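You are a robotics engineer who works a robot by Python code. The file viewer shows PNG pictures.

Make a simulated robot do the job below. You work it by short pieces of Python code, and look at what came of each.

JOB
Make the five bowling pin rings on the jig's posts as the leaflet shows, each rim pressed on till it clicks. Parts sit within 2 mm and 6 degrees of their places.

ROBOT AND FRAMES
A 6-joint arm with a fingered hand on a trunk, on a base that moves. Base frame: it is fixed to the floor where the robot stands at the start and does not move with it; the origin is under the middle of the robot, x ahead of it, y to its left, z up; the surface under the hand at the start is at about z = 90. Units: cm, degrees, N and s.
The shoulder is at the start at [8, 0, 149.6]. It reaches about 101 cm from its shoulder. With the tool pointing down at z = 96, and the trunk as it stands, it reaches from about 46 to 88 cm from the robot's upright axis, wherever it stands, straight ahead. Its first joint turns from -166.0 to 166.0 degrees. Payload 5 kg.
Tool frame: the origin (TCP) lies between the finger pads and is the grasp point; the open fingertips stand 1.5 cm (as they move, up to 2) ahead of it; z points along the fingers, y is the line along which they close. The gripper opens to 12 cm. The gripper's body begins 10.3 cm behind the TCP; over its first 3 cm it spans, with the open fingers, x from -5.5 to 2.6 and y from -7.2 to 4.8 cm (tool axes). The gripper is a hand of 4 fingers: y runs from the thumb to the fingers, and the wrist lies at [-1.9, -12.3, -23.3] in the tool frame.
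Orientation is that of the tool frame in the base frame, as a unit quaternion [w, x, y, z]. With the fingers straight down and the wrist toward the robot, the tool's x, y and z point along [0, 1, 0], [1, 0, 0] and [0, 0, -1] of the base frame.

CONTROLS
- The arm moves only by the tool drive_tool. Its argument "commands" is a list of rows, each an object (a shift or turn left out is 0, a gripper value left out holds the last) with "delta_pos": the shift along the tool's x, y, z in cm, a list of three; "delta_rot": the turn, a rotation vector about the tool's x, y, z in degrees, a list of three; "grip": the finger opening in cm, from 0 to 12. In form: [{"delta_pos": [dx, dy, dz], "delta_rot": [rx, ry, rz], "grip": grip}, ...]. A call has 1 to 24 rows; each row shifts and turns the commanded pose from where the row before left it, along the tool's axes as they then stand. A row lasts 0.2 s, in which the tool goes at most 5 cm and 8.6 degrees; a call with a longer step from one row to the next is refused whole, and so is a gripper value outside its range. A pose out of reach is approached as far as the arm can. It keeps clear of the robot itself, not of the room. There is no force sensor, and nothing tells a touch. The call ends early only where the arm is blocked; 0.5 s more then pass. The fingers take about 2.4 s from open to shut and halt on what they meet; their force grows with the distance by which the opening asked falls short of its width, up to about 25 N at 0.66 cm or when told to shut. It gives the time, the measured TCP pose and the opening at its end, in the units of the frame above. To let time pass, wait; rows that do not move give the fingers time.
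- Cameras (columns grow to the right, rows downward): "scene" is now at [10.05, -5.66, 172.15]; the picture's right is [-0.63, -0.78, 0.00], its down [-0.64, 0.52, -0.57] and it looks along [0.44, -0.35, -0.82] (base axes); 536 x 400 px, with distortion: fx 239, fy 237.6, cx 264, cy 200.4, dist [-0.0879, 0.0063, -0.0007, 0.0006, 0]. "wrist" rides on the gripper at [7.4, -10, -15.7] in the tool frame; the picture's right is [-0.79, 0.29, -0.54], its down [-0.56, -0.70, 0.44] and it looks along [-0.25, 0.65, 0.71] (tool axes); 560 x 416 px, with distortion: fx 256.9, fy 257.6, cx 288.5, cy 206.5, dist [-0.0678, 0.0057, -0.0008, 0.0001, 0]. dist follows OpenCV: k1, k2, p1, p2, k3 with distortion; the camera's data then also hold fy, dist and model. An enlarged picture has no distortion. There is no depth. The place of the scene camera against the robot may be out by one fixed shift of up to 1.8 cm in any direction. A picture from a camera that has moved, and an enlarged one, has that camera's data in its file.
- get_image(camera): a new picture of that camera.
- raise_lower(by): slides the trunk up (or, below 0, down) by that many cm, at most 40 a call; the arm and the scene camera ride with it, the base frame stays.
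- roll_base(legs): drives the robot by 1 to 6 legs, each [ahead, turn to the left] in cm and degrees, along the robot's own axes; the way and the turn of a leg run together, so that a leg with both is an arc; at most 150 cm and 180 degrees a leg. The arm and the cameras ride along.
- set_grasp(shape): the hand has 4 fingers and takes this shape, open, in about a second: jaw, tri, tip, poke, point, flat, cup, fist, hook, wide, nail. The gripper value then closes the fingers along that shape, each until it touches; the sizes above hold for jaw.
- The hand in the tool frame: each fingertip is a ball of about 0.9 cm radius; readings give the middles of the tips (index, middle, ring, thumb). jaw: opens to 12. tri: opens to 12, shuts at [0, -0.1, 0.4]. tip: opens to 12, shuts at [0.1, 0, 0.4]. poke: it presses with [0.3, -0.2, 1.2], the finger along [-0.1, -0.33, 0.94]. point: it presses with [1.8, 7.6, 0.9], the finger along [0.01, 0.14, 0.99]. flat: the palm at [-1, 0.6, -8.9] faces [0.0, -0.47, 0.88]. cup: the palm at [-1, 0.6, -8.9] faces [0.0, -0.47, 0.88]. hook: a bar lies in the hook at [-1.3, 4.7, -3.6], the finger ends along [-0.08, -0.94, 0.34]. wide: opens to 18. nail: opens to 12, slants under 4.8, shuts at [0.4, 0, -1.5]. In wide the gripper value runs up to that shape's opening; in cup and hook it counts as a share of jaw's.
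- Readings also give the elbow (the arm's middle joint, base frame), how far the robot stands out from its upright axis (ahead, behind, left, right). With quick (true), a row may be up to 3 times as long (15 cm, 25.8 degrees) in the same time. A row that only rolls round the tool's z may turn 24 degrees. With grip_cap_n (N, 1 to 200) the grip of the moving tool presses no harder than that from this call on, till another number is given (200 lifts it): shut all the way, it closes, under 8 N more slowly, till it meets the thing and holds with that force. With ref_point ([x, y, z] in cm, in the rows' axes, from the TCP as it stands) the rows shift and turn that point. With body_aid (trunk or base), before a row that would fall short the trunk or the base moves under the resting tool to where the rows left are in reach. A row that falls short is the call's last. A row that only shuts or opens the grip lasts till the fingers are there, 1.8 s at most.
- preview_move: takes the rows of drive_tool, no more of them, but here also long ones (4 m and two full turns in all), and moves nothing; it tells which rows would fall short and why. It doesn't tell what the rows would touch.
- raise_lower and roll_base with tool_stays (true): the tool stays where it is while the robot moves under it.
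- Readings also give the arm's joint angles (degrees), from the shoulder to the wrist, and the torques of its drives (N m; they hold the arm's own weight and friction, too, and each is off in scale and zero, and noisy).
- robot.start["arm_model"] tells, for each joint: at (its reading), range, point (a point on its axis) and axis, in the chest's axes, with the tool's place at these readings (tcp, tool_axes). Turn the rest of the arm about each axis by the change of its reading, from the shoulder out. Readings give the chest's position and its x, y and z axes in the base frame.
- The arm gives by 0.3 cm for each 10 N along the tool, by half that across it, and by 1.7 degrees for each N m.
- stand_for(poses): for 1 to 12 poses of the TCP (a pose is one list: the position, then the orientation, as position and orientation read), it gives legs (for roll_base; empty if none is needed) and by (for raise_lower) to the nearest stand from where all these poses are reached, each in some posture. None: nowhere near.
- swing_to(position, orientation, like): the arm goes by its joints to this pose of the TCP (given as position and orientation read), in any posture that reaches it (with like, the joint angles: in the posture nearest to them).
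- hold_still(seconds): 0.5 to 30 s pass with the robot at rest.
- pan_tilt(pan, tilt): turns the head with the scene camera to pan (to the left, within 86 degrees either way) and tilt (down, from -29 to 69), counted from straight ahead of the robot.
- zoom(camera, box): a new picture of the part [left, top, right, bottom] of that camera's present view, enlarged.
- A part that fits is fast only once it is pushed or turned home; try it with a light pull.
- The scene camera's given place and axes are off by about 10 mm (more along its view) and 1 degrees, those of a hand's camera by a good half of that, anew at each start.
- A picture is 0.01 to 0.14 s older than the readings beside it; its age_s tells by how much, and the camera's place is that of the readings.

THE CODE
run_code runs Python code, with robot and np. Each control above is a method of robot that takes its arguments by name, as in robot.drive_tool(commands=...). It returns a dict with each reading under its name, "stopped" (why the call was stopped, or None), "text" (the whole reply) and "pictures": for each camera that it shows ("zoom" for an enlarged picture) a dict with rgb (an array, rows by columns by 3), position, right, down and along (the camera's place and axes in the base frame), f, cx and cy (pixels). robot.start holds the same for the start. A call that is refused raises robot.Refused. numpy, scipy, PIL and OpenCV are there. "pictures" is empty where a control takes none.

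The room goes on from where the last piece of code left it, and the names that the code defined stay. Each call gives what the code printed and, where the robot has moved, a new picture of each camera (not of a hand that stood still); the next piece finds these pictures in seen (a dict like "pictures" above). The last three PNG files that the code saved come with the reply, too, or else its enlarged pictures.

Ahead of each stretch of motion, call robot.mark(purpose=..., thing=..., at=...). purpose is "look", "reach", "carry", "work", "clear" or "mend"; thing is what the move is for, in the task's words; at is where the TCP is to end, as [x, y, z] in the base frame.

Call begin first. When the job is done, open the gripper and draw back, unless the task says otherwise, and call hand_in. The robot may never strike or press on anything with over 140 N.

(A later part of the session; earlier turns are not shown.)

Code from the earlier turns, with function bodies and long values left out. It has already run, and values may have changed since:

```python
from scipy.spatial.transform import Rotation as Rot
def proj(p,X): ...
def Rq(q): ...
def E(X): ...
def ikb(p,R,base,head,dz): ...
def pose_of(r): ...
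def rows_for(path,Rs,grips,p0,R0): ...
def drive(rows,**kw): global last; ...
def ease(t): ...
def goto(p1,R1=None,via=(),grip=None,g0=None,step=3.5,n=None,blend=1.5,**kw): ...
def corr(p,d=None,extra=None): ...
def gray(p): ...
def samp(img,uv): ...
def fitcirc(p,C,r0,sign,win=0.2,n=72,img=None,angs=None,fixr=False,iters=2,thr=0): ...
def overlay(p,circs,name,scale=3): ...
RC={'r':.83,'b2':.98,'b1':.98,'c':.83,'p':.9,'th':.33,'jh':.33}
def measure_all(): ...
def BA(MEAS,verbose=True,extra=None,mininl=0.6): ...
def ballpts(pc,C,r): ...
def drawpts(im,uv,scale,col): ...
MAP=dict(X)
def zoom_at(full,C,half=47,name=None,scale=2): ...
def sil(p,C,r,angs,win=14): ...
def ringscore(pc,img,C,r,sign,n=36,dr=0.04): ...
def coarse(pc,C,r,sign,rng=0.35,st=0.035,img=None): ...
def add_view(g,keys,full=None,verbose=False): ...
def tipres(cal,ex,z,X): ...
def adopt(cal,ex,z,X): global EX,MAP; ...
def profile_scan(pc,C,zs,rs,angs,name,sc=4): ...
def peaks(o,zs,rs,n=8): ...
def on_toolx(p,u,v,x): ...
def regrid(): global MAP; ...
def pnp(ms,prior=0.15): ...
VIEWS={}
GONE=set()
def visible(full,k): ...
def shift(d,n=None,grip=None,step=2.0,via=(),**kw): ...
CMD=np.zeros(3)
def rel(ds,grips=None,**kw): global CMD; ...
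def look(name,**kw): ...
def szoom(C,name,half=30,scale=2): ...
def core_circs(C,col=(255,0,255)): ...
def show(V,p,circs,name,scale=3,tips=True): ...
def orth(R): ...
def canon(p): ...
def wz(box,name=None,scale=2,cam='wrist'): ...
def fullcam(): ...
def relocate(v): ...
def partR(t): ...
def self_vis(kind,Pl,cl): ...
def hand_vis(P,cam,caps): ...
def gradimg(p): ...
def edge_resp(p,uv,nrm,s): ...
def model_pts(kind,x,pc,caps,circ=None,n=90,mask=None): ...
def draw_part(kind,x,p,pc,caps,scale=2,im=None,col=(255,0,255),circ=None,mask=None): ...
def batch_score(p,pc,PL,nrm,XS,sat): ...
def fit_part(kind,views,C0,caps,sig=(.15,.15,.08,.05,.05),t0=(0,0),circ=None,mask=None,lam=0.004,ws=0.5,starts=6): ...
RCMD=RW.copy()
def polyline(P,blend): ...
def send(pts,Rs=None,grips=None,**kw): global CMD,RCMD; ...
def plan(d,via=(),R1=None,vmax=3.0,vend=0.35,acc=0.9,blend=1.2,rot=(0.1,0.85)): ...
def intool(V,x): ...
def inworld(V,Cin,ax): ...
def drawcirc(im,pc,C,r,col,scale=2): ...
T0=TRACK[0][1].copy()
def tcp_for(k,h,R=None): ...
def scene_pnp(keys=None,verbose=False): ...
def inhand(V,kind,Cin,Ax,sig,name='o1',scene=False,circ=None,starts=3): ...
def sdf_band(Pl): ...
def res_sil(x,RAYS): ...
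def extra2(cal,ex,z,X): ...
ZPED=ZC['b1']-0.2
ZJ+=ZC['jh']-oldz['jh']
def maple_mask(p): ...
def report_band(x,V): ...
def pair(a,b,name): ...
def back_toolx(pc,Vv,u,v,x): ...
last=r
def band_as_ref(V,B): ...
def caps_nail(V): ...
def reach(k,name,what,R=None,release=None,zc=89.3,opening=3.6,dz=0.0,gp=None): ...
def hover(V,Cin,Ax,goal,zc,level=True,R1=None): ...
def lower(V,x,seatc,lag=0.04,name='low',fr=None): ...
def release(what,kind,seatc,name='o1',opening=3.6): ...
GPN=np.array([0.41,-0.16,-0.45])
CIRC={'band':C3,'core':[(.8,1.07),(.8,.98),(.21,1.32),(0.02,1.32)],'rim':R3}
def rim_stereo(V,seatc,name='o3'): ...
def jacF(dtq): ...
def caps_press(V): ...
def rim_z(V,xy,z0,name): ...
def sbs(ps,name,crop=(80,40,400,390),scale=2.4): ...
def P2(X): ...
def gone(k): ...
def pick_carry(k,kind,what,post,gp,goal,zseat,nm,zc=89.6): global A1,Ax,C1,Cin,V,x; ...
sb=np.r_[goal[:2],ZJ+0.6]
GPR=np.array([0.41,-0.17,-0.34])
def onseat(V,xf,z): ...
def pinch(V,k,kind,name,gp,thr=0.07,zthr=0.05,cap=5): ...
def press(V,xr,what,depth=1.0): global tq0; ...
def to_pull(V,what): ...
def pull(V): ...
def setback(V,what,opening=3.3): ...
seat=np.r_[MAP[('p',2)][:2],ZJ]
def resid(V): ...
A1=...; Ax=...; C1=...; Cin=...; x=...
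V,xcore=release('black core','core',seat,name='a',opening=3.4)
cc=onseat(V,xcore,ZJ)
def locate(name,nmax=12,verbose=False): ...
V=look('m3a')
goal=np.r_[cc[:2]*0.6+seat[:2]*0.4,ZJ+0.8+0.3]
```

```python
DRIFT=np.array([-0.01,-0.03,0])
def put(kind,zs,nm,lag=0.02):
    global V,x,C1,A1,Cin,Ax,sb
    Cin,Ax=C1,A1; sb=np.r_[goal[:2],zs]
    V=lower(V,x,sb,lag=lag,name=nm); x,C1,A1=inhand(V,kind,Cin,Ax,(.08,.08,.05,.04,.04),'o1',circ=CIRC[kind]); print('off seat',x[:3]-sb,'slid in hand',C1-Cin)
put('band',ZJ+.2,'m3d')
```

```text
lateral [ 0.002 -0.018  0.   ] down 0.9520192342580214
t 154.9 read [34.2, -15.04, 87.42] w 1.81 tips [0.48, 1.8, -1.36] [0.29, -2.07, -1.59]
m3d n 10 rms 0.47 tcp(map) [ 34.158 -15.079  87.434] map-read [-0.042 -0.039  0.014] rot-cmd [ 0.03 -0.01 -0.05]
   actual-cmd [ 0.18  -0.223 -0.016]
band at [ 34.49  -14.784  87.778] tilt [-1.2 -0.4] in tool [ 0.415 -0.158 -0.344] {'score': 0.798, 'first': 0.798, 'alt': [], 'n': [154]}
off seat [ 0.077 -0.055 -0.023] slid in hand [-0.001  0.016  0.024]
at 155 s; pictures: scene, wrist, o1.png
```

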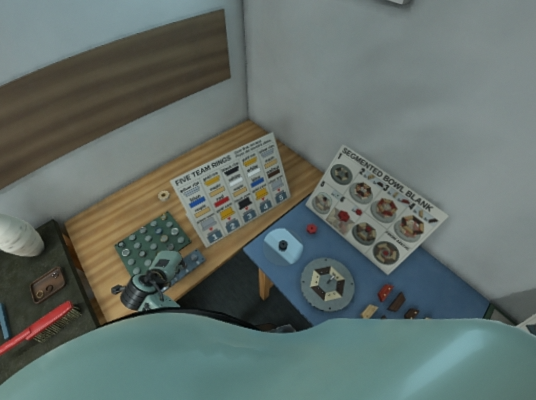

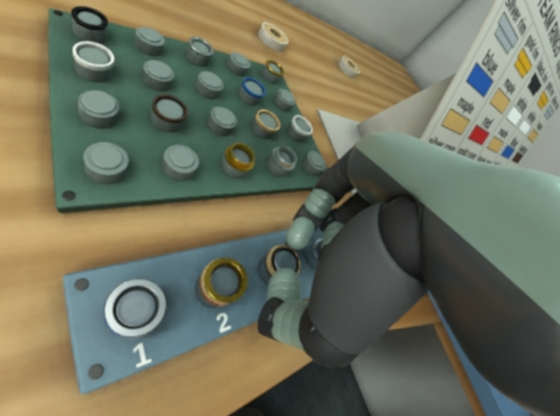

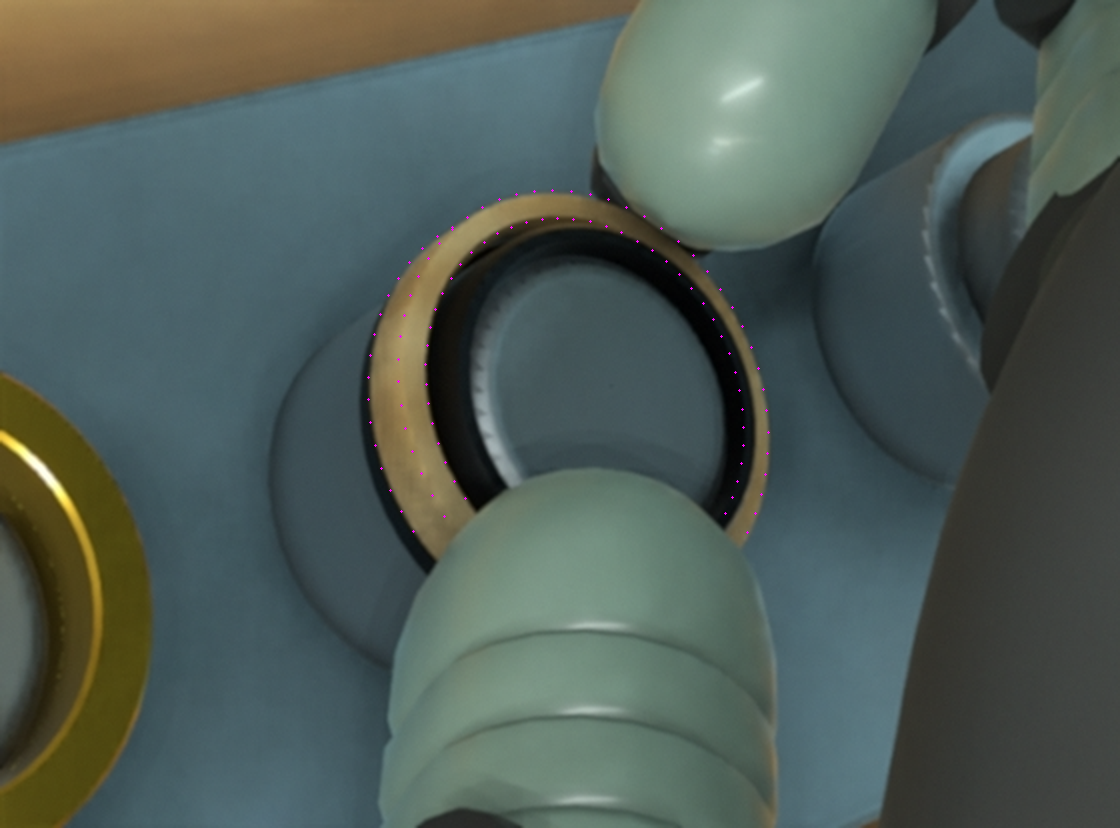

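```python
V,xb1=release('maple band','band',np.r_[seat[:2],ZJ+0.2],name='a',opening=3.4)
assert abs(xb1[2]-ZJ-.2)<0.09 and np.linalg.norm(xb1[3:])<0.06
xc,info=fit_part('core',[(V['pw'],corr(V['pw'],extra=V['x']))],seat,caps_nail(V),sig=(.04,.04,.004,.004,.004),starts=2,circ=[(.8,1.07),(.8,.98)]); print('core',xc[:3]-seat,info)
OFF=np.array([0.17,-0.19,-0.11])
V=reach(('b2',0),'w3a','white band',zc=89.6,opening=3.4,gp=GPN)
p=zoom_at(V['full'],np.r_[MAP[('b2',0)][:2],ZPED+.2],name='o1')
```

```text
t 156.3 read [34.18, -15.03, 87.39] w 3.39 tips [0.26, 2.69, -1.59] [0.32, -2.69, -1.59]
rel n 10 rms 0.52 tcp(map) [ 34.147 -15.08   87.405] map-read [-0.033 -0.05   0.015] rot-cmd [ 0.07 -0.01 -0.07]
   actual-cmd [ 0.168 -0.224 -0.045]
maple band off seat [ 0.033  0.023 -0.002] [-0.4  0.7] {'score': 0.801, 'first': 0.8, 'alt': [], 'n': [180]}
core [ 0.011  0.024 -0.   ] {'score': 0.797, 'first': 0.795, 'alt': [], 'n': [173]}
12 rows
t 159.2 read [55.17, -13.76, 86.74] w 3.39 tips [0.26, 2.69, -1.59] [0.32, -2.69, -1.59]
w3a n 4 rms 0.34 tcp(map) [ 55.258 -13.876  86.755] map-read [ 0.088 -0.116  0.015] rot-cmd [ 0.08 -0.01 -0.11]
   actual-cmd [ 0.251 -0.227 -0.11 ]
off [ 0.081 -0.037  0.   ] in tool [ 0.062  0.064 -0.   ]
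at 159 s; pictures: scene, wrist, a.png, o1.png
```

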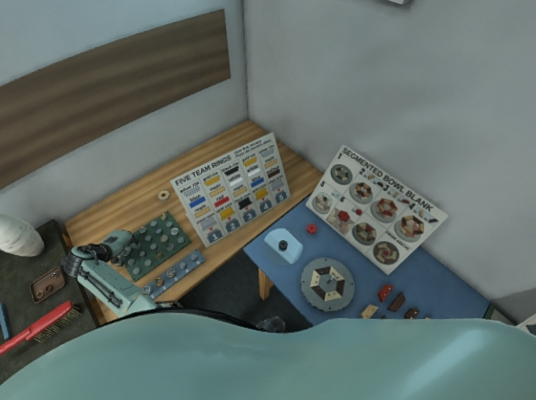

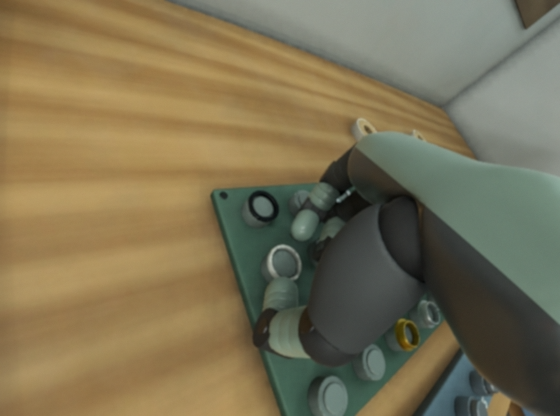

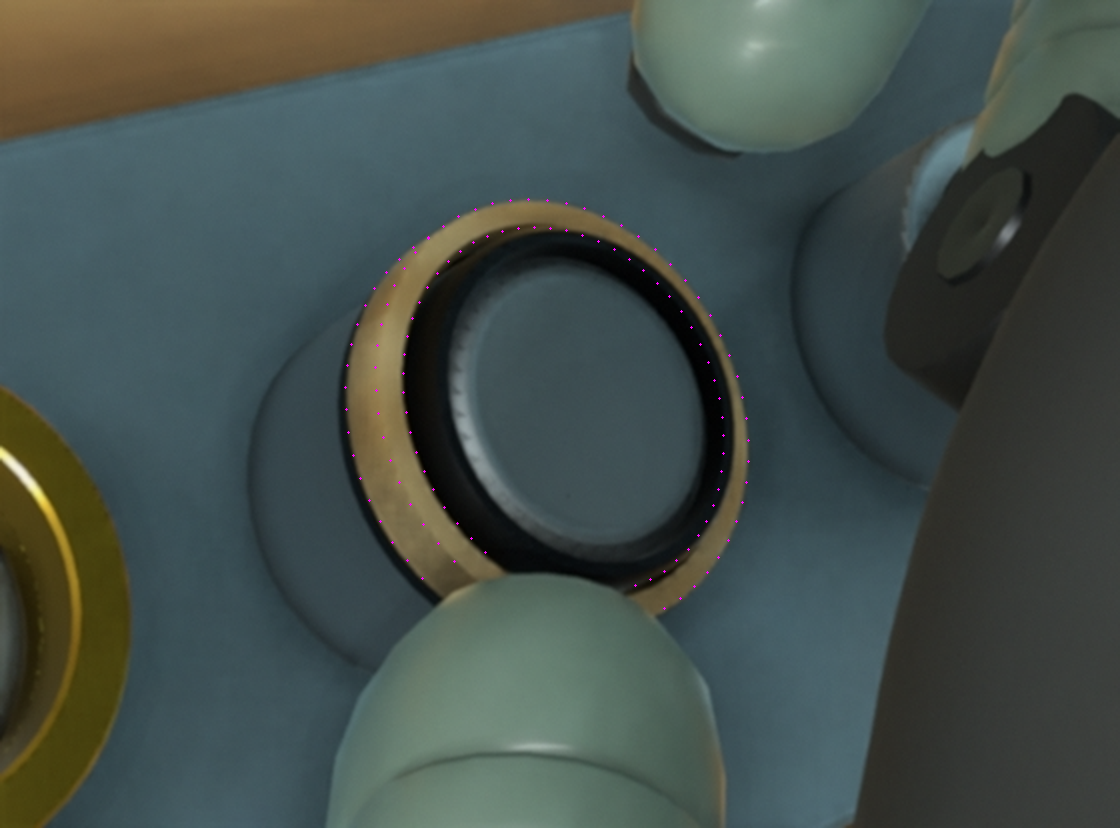

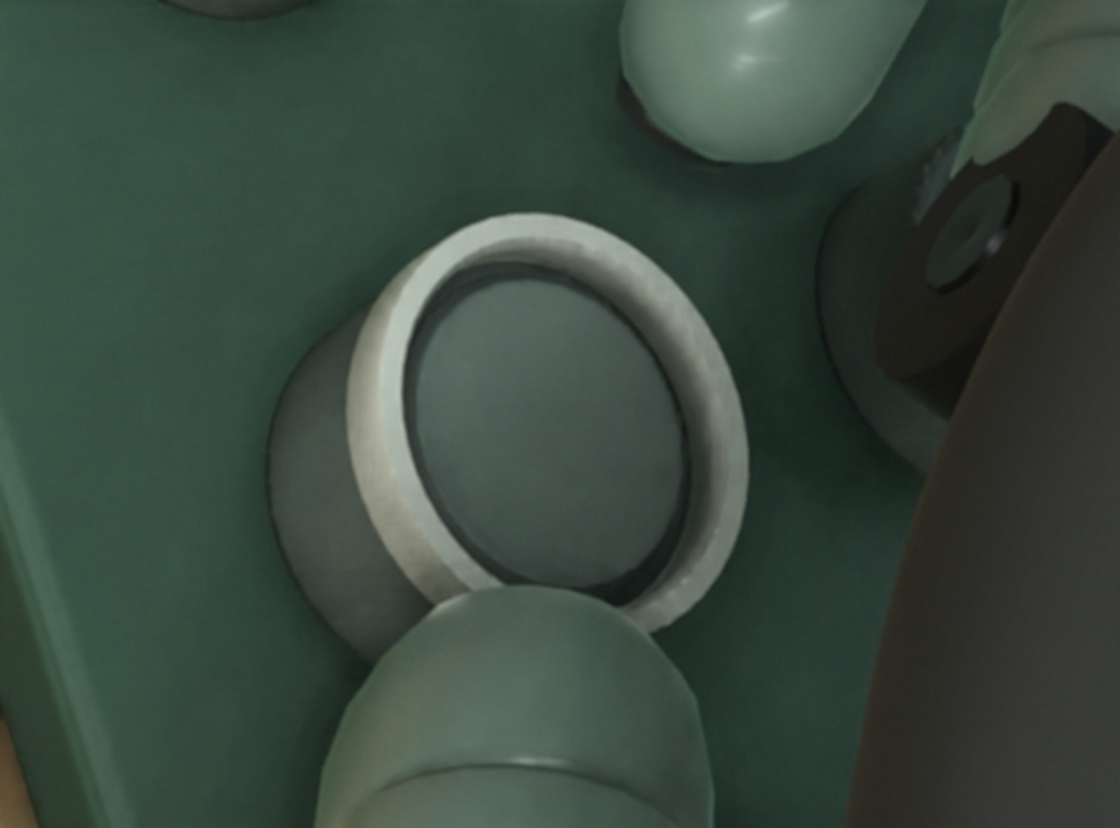

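```python
OFFJ=np.array([0.15,-0.20,-0.05])
goal=np.r_[xc[:2]*0.6+seat[:2]*0.4,ZJ+0.8+0.3]
pick_carry(('b2',0),'band','white band',3,GPN,goal,ZJ+.6,'w3')
```

```text
lies on peg at [ 0.011  0.018 -0.   ] 0.782
no correction [-0.045 -0.078  0.001]
t 160.9 read [55.15, -13.75, 86.77] w 1.78 tips [0.43, 1.69, -1.4] [0.32, -2.1, -1.54]
w3b n 4 rms 0.24 tcp(map) [ 55.226 -13.849  86.773] map-read [ 0.076 -0.099  0.003] rot-cmd [ 0.08 -0.06 -0.08]
   actual-cmd [ 0.219 -0.201 -0.092]
nominal in tool [ 0.385 -0.202 -0.431]
band at [ 55.53  -13.522  87.206] tilt [0.3 0.7] in tool [ 0.401 -0.197 -0.432] {'score': 0.758, 'first': 0.759, 'alt': [], 'n': [149]}
free fit: moved on peg [0.027 0.019 0.001]
level fit [0.029 0.021 0.   ] in tool [ 0.403 -0.198 -0.431] {'score': 0.758, 'first': 0.758, 'alt': [], 'n': [148]}
12 rows [-21.03   -1.218   1.455]
t 163.8 read [34.17, -15.11, 88.21] w 1.8 tips [0.43, 1.69, -1.4] [0.32, -2.1, -1.54]
w3c n 11 rms 0.44 tcp(map) [ 34.16  -15.205  88.171] map-read [-0.01  -0.095 -0.039] rot-cmd [ 0.03 -0.02 -0.09]
   actual-cmd [ 0.183 -0.339 -0.149]
band at [ 34.482 -14.903  88.601] tilt [-1.8  1.2] in tool [ 0.409 -0.167 -0.43 ] {'score': 0.742, 'first': 0.745, 'alt': [], 'n': [148]}
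off goal [ 0.05  -0.165 -0.101]
at 164 s; pictures: scene, wrist, a.png, o1.png
```

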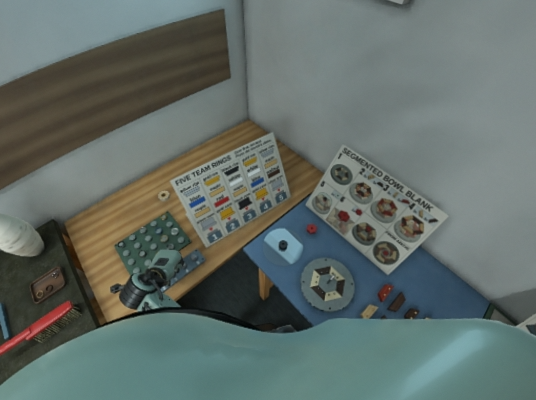

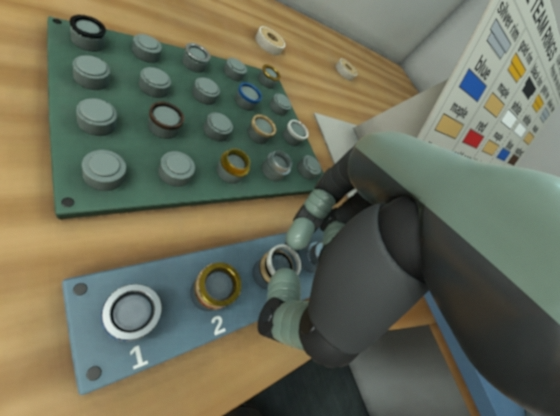

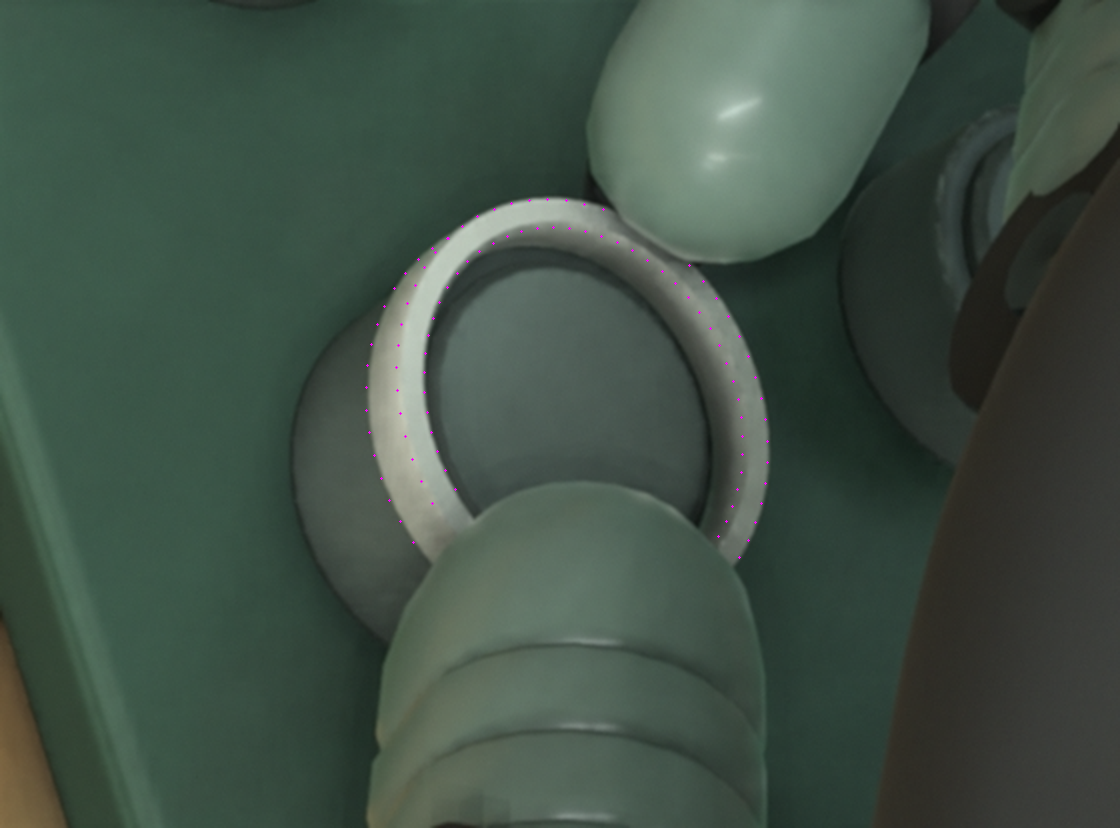

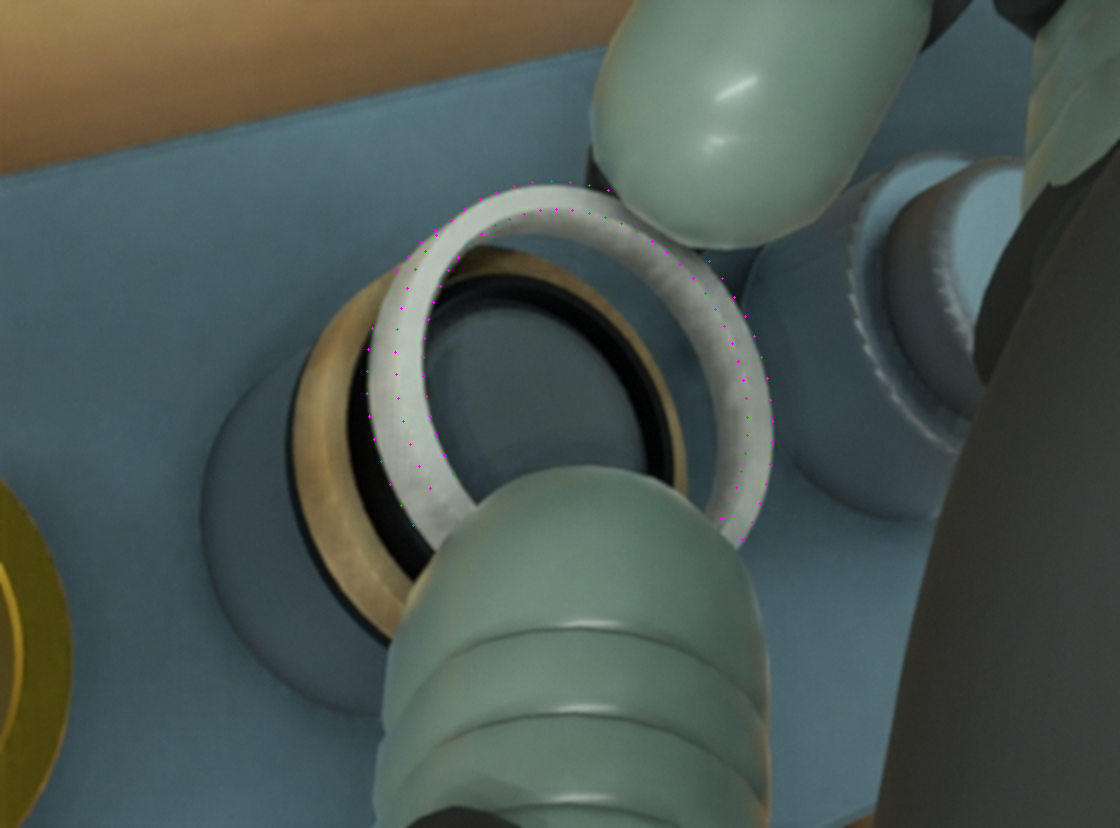

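```python
def centre_then_put(kind,zs,ztop,nm,lag=0.0,gain=0.8,expect=np.array([0.15,-0.23])):
    """first centre just over the mouth, then go down"""
    global V,x,C1,A1,Cin,Ax,sb,DRIFT
    Cin,Ax=C1,A1; cur=(V['tcp']-CMD-T0); err=goal[:2]-x[:2]
    lat=np.r_[err-0.5*(expect-cur[:2]),0]; dz=max(x[2]-ztop-0.14,0.05); c0=CMD.copy(); print('lat',lat,'dz',dz)
    send([c0+lat-[0,0,dz*.5],c0+lat-[0,0,dz]])
    V=look(nm+'d'); x,C1,A1=inhand(V,kind,Cin,Ax,(.08,.08,.02,.04,.04),'a',circ=CIRC[kind]); print('off goal',x[:2]-goal[:2],'over mouth',x[2]-ztop)
    if np.linalg.norm(x[:2]-goal[:2])>0.11: print('not in line'); return
    cur=(V['tcp']-CMD-T0); DRIFT=np.r_[0.5*(expect-cur[:2]),0]
    put(kind,zs,nm+'e',lag=lag+0.7*(-0.02-cur[2]))
centre_then_put('band',ZJ+.6,ZJ+.8,'w3')
```

```text
lat [-0.033  0.11   0.   ] dz 0.0590370346510275
t 164.4 read [34.13, -14.97, 88.2] w 1.8 tips [0.43, 1.69, -1.4] [0.32, -2.1, -1.54]
w3d n 11 rms 0.54 tcp(map) [ 34.112 -15.041  88.154] map-read [-0.018 -0.071 -0.046] rot-cmd [ 0.06 -0.04 -0.06]
   actual-cmd [ 0.168 -0.285 -0.106]
band at [ 34.434 -14.738  88.581] tilt [-1.8  1.1] in tool [ 0.41  -0.168 -0.427] {'score': 0.742, 'first': 0.742, 'alt': [], 'n': [148]}
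off goal [0.001 0.   ] over mouth 0.17977343939669765
lateral [ 0.008 -0.028  0.   ] down 0.44030692990655074
t 165.1 read [34.08, -14.99, 87.9] w 1.8 tips [0.43, 1.69, -1.4] [0.32, -2.1, -1.54]
w3e n 11 rms 0.59 tcp(map) [ 34.128 -15.015  87.808] map-read [ 0.048 -0.025 -0.092] rot-cmd [-0.   -0.03 -0.06]
   actual-cmd [ 0.176 -0.231 -0.012]
band at [ 34.444 -14.728  88.22 ] tilt [-1.4  0.9] in tool [ 0.398 -0.154 -0.412] {'score': 0.734, 'first': 0.734, 'alt': [], 'n': [148]}
off seat [0.012 0.01  0.019] slid in hand [-0.012  0.014  0.015]
at 165 s; pictures: scene, wrist, a.png, o1.png
```

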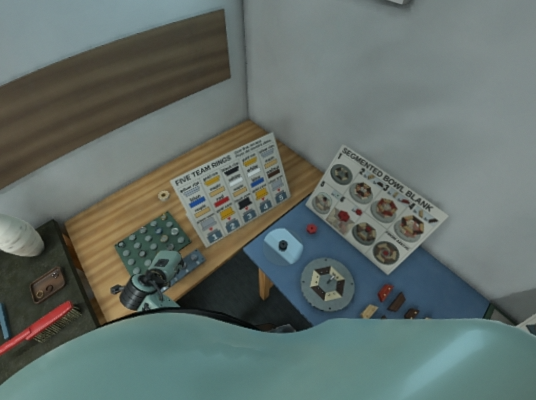

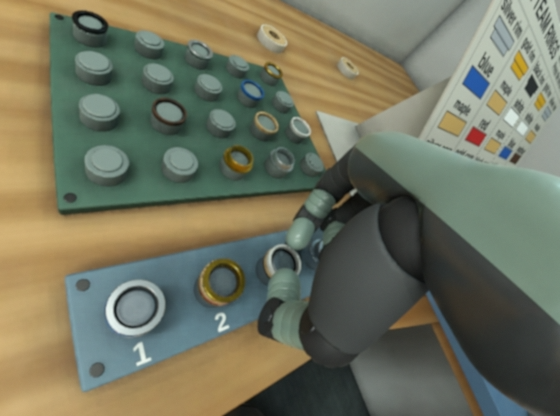

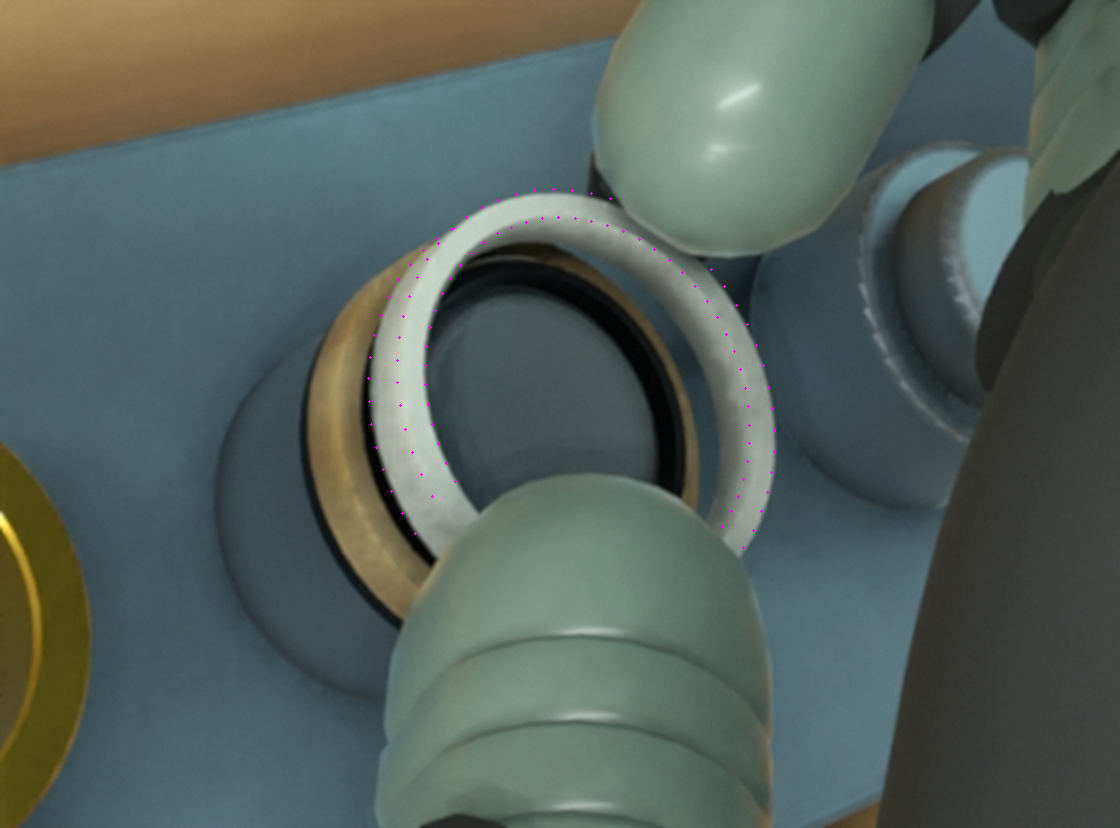

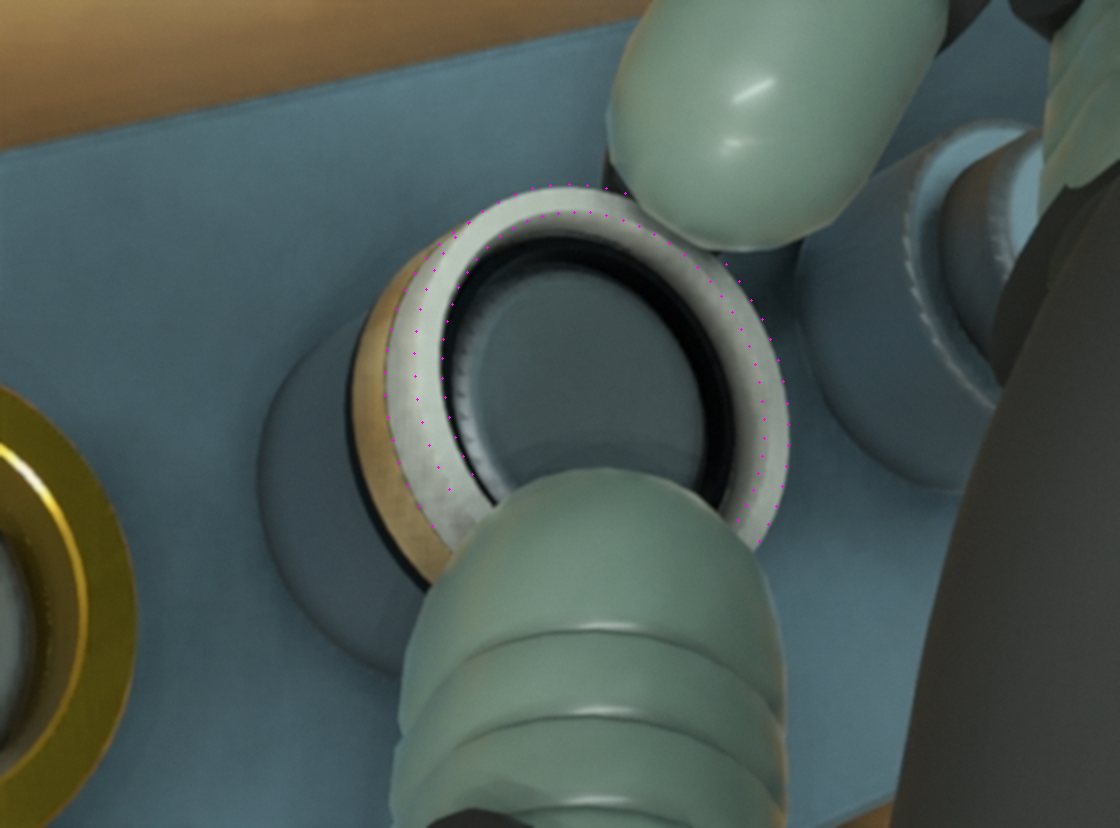

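```python
V,xb2=release('white band','band',np.r_[seat[:2],ZJ+0.6],name='a',opening=3.4)
assert abs(xb2[2]-ZJ-.6)<0.09 and np.linalg.norm(xb2[3:])<0.06
bc=onseat(V,xb2,ZJ+.6); print(bc-seat)
OFF=np.array([0.20,-0.22,-0.12])
V=reach(('r',0),'k3a','black rim',zc=89.7,opening=3.4,gp=GPR)
p=zoom_at(V['full'],np.r_[MAP[('r',0)][:2],ZPED+.2],name='o1'); resid(V)
```

```text
t 166.3 read [34.06, -14.99, 87.9] w 3.41 tips [0.29, 2.59, -1.46] [0.28, -2.75, -1.62]
rel n 11 rms 0.53 tcp(map) [ 34.114 -15.015  87.809] map-read [ 0.054 -0.025 -0.091] rot-cmd [-0.01 -0.02 -0.08]
   actual-cmd [ 0.162 -0.231 -0.011]
white band off seat [-0.039  0.044 -0.044] [-0.1  0. ] {'score': 0.772, 'first': 0.772, 'alt': [], 'n': [185]}
[-0.031  0.075  0.6  ]
13 rows
t 169.3 read [59.51, -15.84, 87.01] w 3.38 tips [0.29, 2.59, -1.46] [0.28, -2.75, -1.62]
k3a n 6 rms 0.87 tcp(map) [ 59.463 -15.769  86.995] map-read [-0.047  0.071 -0.015] rot-cmd [ 0.   -0.08 -0.09]
   actual-cmd [ 0.267 -0.286  0.01 ]
off [ 0.067 -0.066  0.13 ] in tool [ 0.039  0.085 -0.13 ]
('th', 0) [-0.005  0.   ] 0.351 1.0 [240. 253.]
('e', ('b1', 0)) [ 0.001 -0.006] 1.244 0.81 [331. 399.]
('b1', 1) [0.003 0.   ] 0.96 1.0 [374. 363.]
('e', ('b1', 2)) [-0.009  0.003] 1.247 0.94 [402. 336.]
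('jh', 1) [-0.003 -0.002] 0.369 1.0 [488. 395.]
('b1', 3) [0.019 0.004] 0.974 0.88 [426. 315.]
at 169 s; pictures: scene, wrist, a.png, o1.png
```

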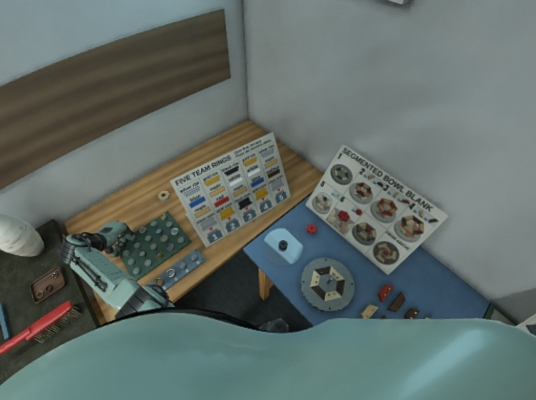

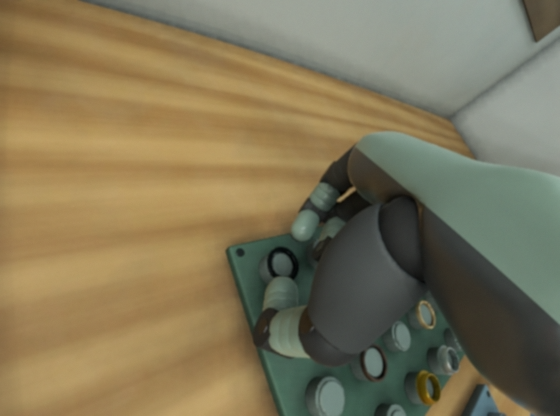

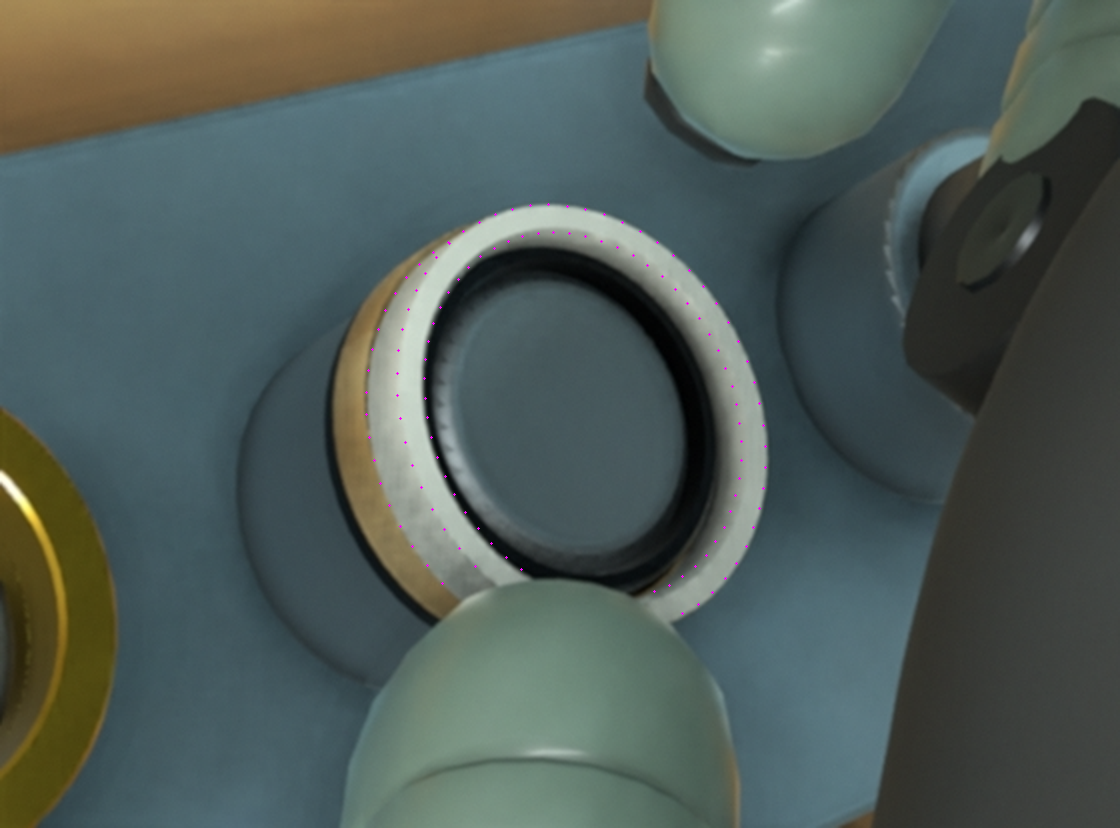

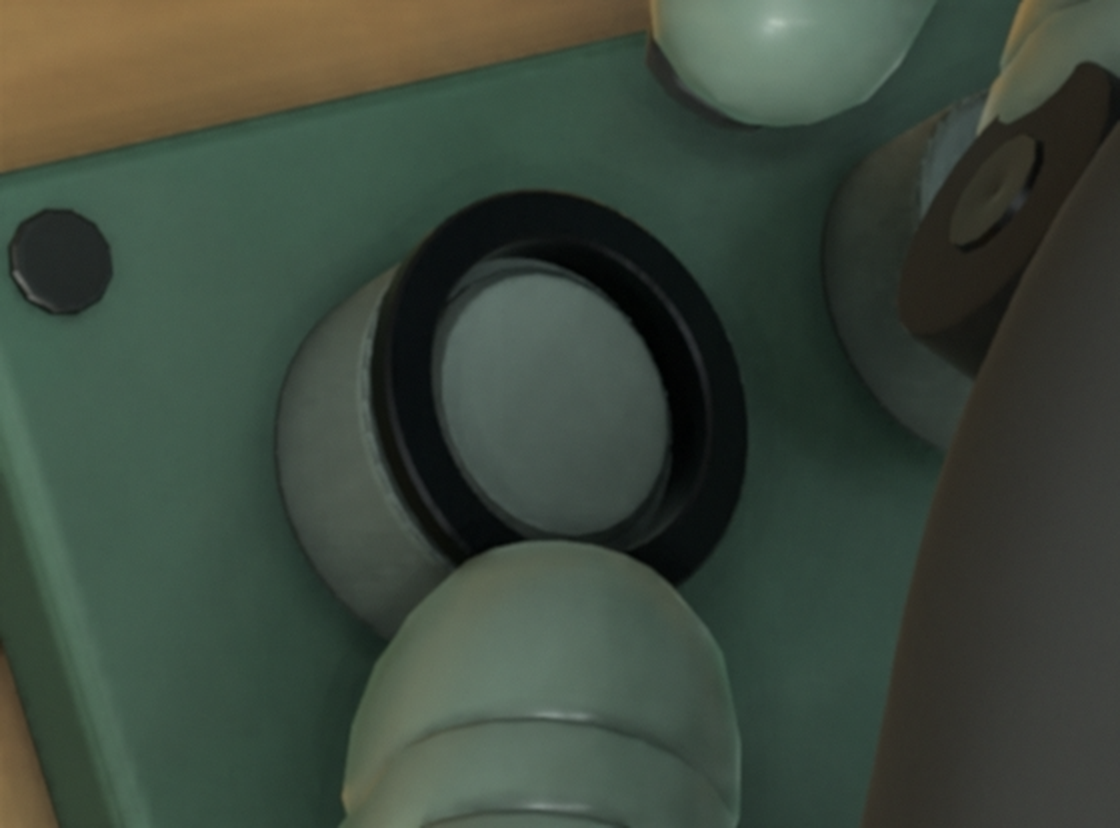

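```python
GPR=np.array([0.41,-0.17,-0.355])
OFFJ=np.array([0.16,-0.26,-0.08])
goal=np.r_[seat[:2]+[-0.015,0.04],ZJ+1.0+0.35]
pick_carry(('r',0),'rim','black rim',3,GPR,goal,ZJ+.8,'k3',zc=89.7)
```

```text
lies on peg at [ 0.002  0.012 -0.   ] 0.83
correct [-0.065  0.078 -0.146]
t 171.4 read [59.33, -15.64, 86.91] w 1.81 tips [0.49, 1.74, -1.38] [0.29, -2.01, -1.58]
k3b n 5 rms 0.73 tcp(map) [ 59.343 -15.706  86.873] map-read [ 0.013 -0.066 -0.037] rot-cmd [ 0.03 -0.02 -0.11]
   actual-cmd [ 0.199 -0.285  0.034]
nominal in tool [ 0.466 -0.165 -0.332]
rim at [ 59.751 -15.371  87.197] tilt [ 0.2 -0.2] in tool [ 0.501 -0.168 -0.324] {'score': 0.832, 'first': 0.832, 'alt': [], 'n': [152]}
free fit: moved on peg [ 0.033  0.027 -0.007]
level fit [ 0.033  0.031 -0.   ] in tool [ 0.502 -0.171 -0.332] {'score': 0.831, 'first': 0.831, 'alt': [], 'n': [152]}
14 rows [-25.301   0.629   1.861]
t 174.6 read [33.95, -15.07, 88.67] w 1.77 tips [0.38, 1.73, -1.4] [0.29, -2.01, -1.58]
k3c n 11 rms 0.49 tcp(map) [ 34.005 -15.081  88.567] map-read [ 0.055 -0.011 -0.103] rot-cmd [ 0.01 -0.04 -0.09]
   actual-cmd [ 0.162 -0.289 -0.133]
rim at [ 34.394 -14.698  88.894] tilt [-1.1  0.5] in tool [ 0.501 -0.219 -0.327] {'score': 0.825, 'first': 0.823, 'alt': [], 'n': [151]}
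off goal [-0.017  0.015 -0.057]
at 175 s; pictures: scene, wrist, a.png, o1.png
```

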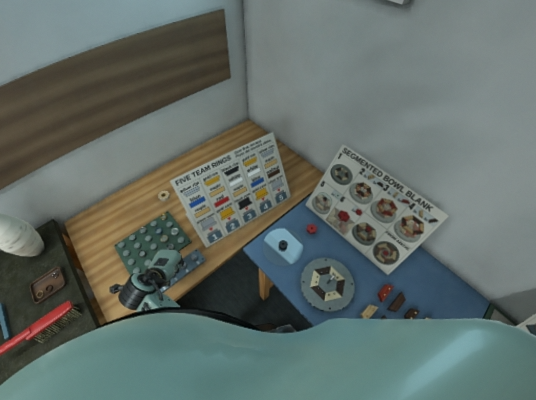

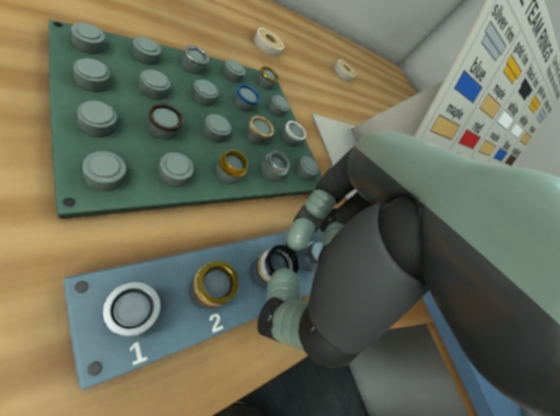

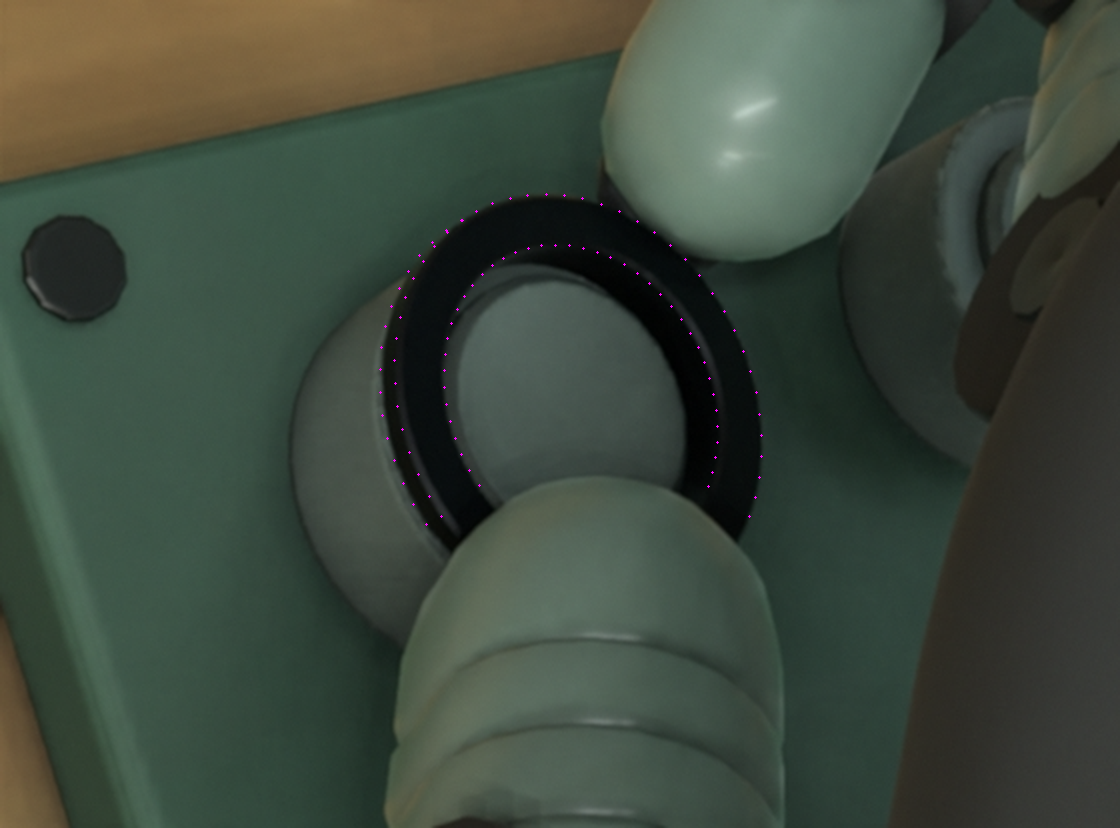

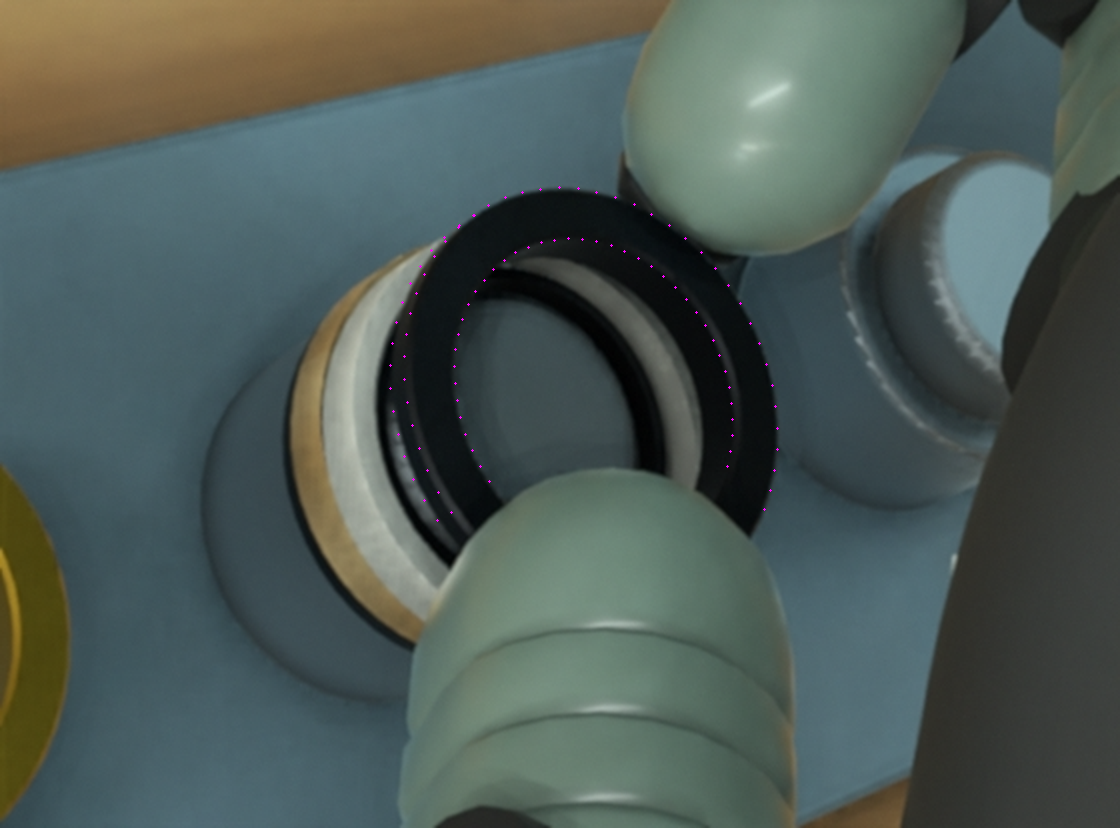

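```python
DRIFT=np.array([0.005,0.045,0])
put('rim',ZJ+.85,'k3d',lag=0.085)
```

```text
lateral [ 0.012 -0.06   0.   ] down 0.5278612436585268
t 175.5 read [33.97, -15.13, 88.17] w 1.78 tips [0.38, 1.73, -1.4] [0.29, -2.01, -1.58]
k3d n 11 rms 0.45 tcp(map) [ 33.997 -15.085  88.113] map-read [ 0.027  0.045 -0.057] rot-cmd [ 0.04 -0.04 -0.08]
   actual-cmd [ 0.142 -0.233 -0.059]
rim at [ 34.399 -14.732  88.423] tilt [-0.  -2.5] in tool [ 0.502 -0.186 -0.31 ] {'score': 0.828, 'first': 0.828, 'alt': [], 'n': [151]}
off seat [-0.012 -0.019 -0.029] slid in hand [0.001 0.033 0.017]
at 175 s; pictures: scene, wrist, o1.png
```

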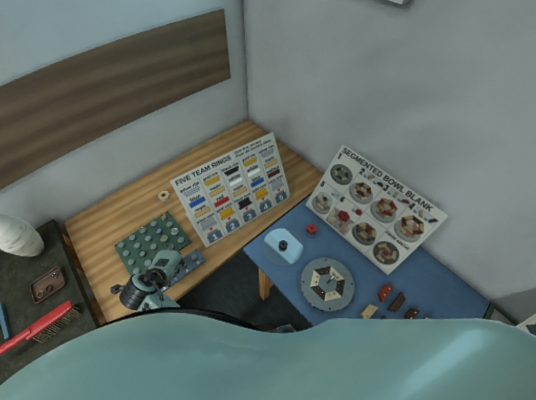

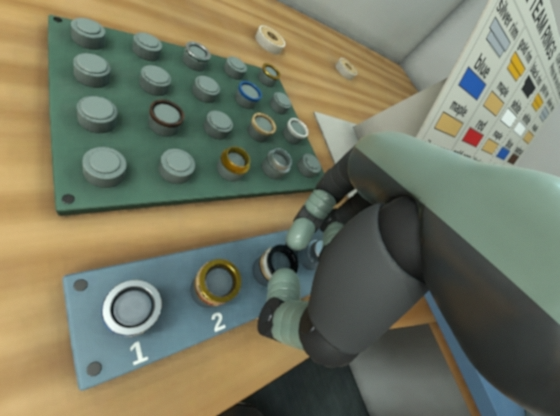

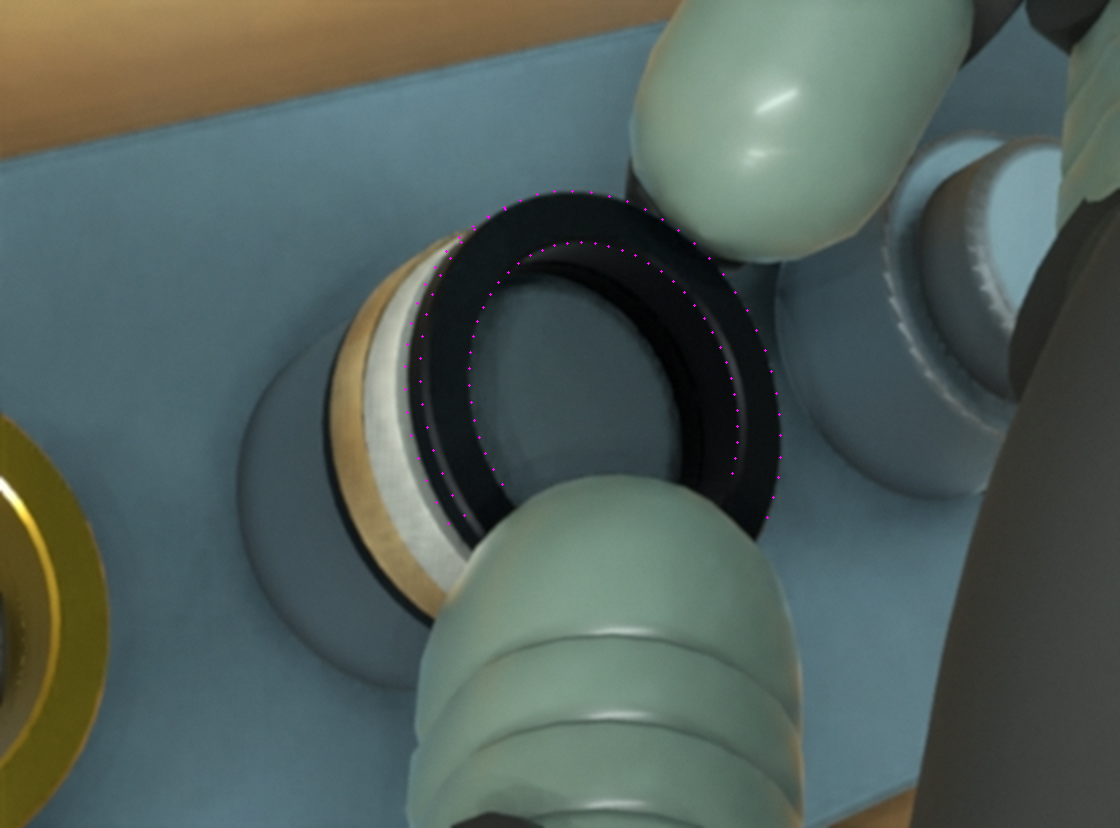

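```python
V,xr=release('black rim','rim',np.r_[seat[:2],ZJ+0.8],name='a',opening=3.0)
print(onseat(V,xr,ZJ+.85)-seat)
assert np.degrees(np.linalg.norm(xr[3:]))<2.5 and xr[2]-ZJ-.8<0.11 and np.linalg.norm(xr[:2]-seat[:2])<0.09
V=press(V,xr,'black rim'); xq=rim_z(V,seat[:2],ZJ+.8,'o1')
```

```text
t 177.0 read [33.97, -14.99, 88.15] w 2.9 tips [0.26, 2.39, -1.41] [0.29, -2.55, -1.54]
rel n 11 rms 0.54 tcp(map) [ 33.99  -15.079  88.02 ] map-read [ 0.02  -0.089 -0.13 ] rot-cmd [ 0.06 -0.02 -0.08]
   actual-cmd [ 0.136 -0.226 -0.152]
black rim off seat [-0.019  0.027 -0.016] [ 0.  -0.3] {'score': 0.84, 'first': 0.839, 'alt': [], 'n': [181]}
[-0.007  0.074  0.85 ]
t 180.2 read [34.04, -14.9, 88.7] w 0.62 tips [0.47, 1.24, -1.53] [0.36, -1.22, -1.71]
pre n 11 rms 0.51 tcp(map) [ 34.036 -14.881  88.65 ] map-read [-0.004  0.019 -0.05 ] rot-cmd [ 0.02 -0.04 -0.08]
   actual-cmd [ 0.136 -0.19  -0.178]
rim top in tool [ 0.406  0.004 -0.197]
t 182.2 read [34.12, -14.91, 88.05] w 0.64 tips [0.55, 1.03, -1.59] [0.14, -1.29, -1.72]
stopped None force ~ 13.24139912497348
pressed n 11 rms 0.49 tcp(map) [ 34.172 -15.065  88.086] map-read [ 0.052 -0.155  0.036] rot-cmd [-0.18 -0.55 -0.13]
   actual-cmd [ 0.273 -0.353  0.611]
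past touch (actual) 0.21046700162790444
rim height over seat -0.056 [-0.    -0.001] {'score': 0.841, 'first': 0.84, 'alt': [], 'n': [82]}
at 182 s; pictures: scene, wrist, a.png, o1.png
```

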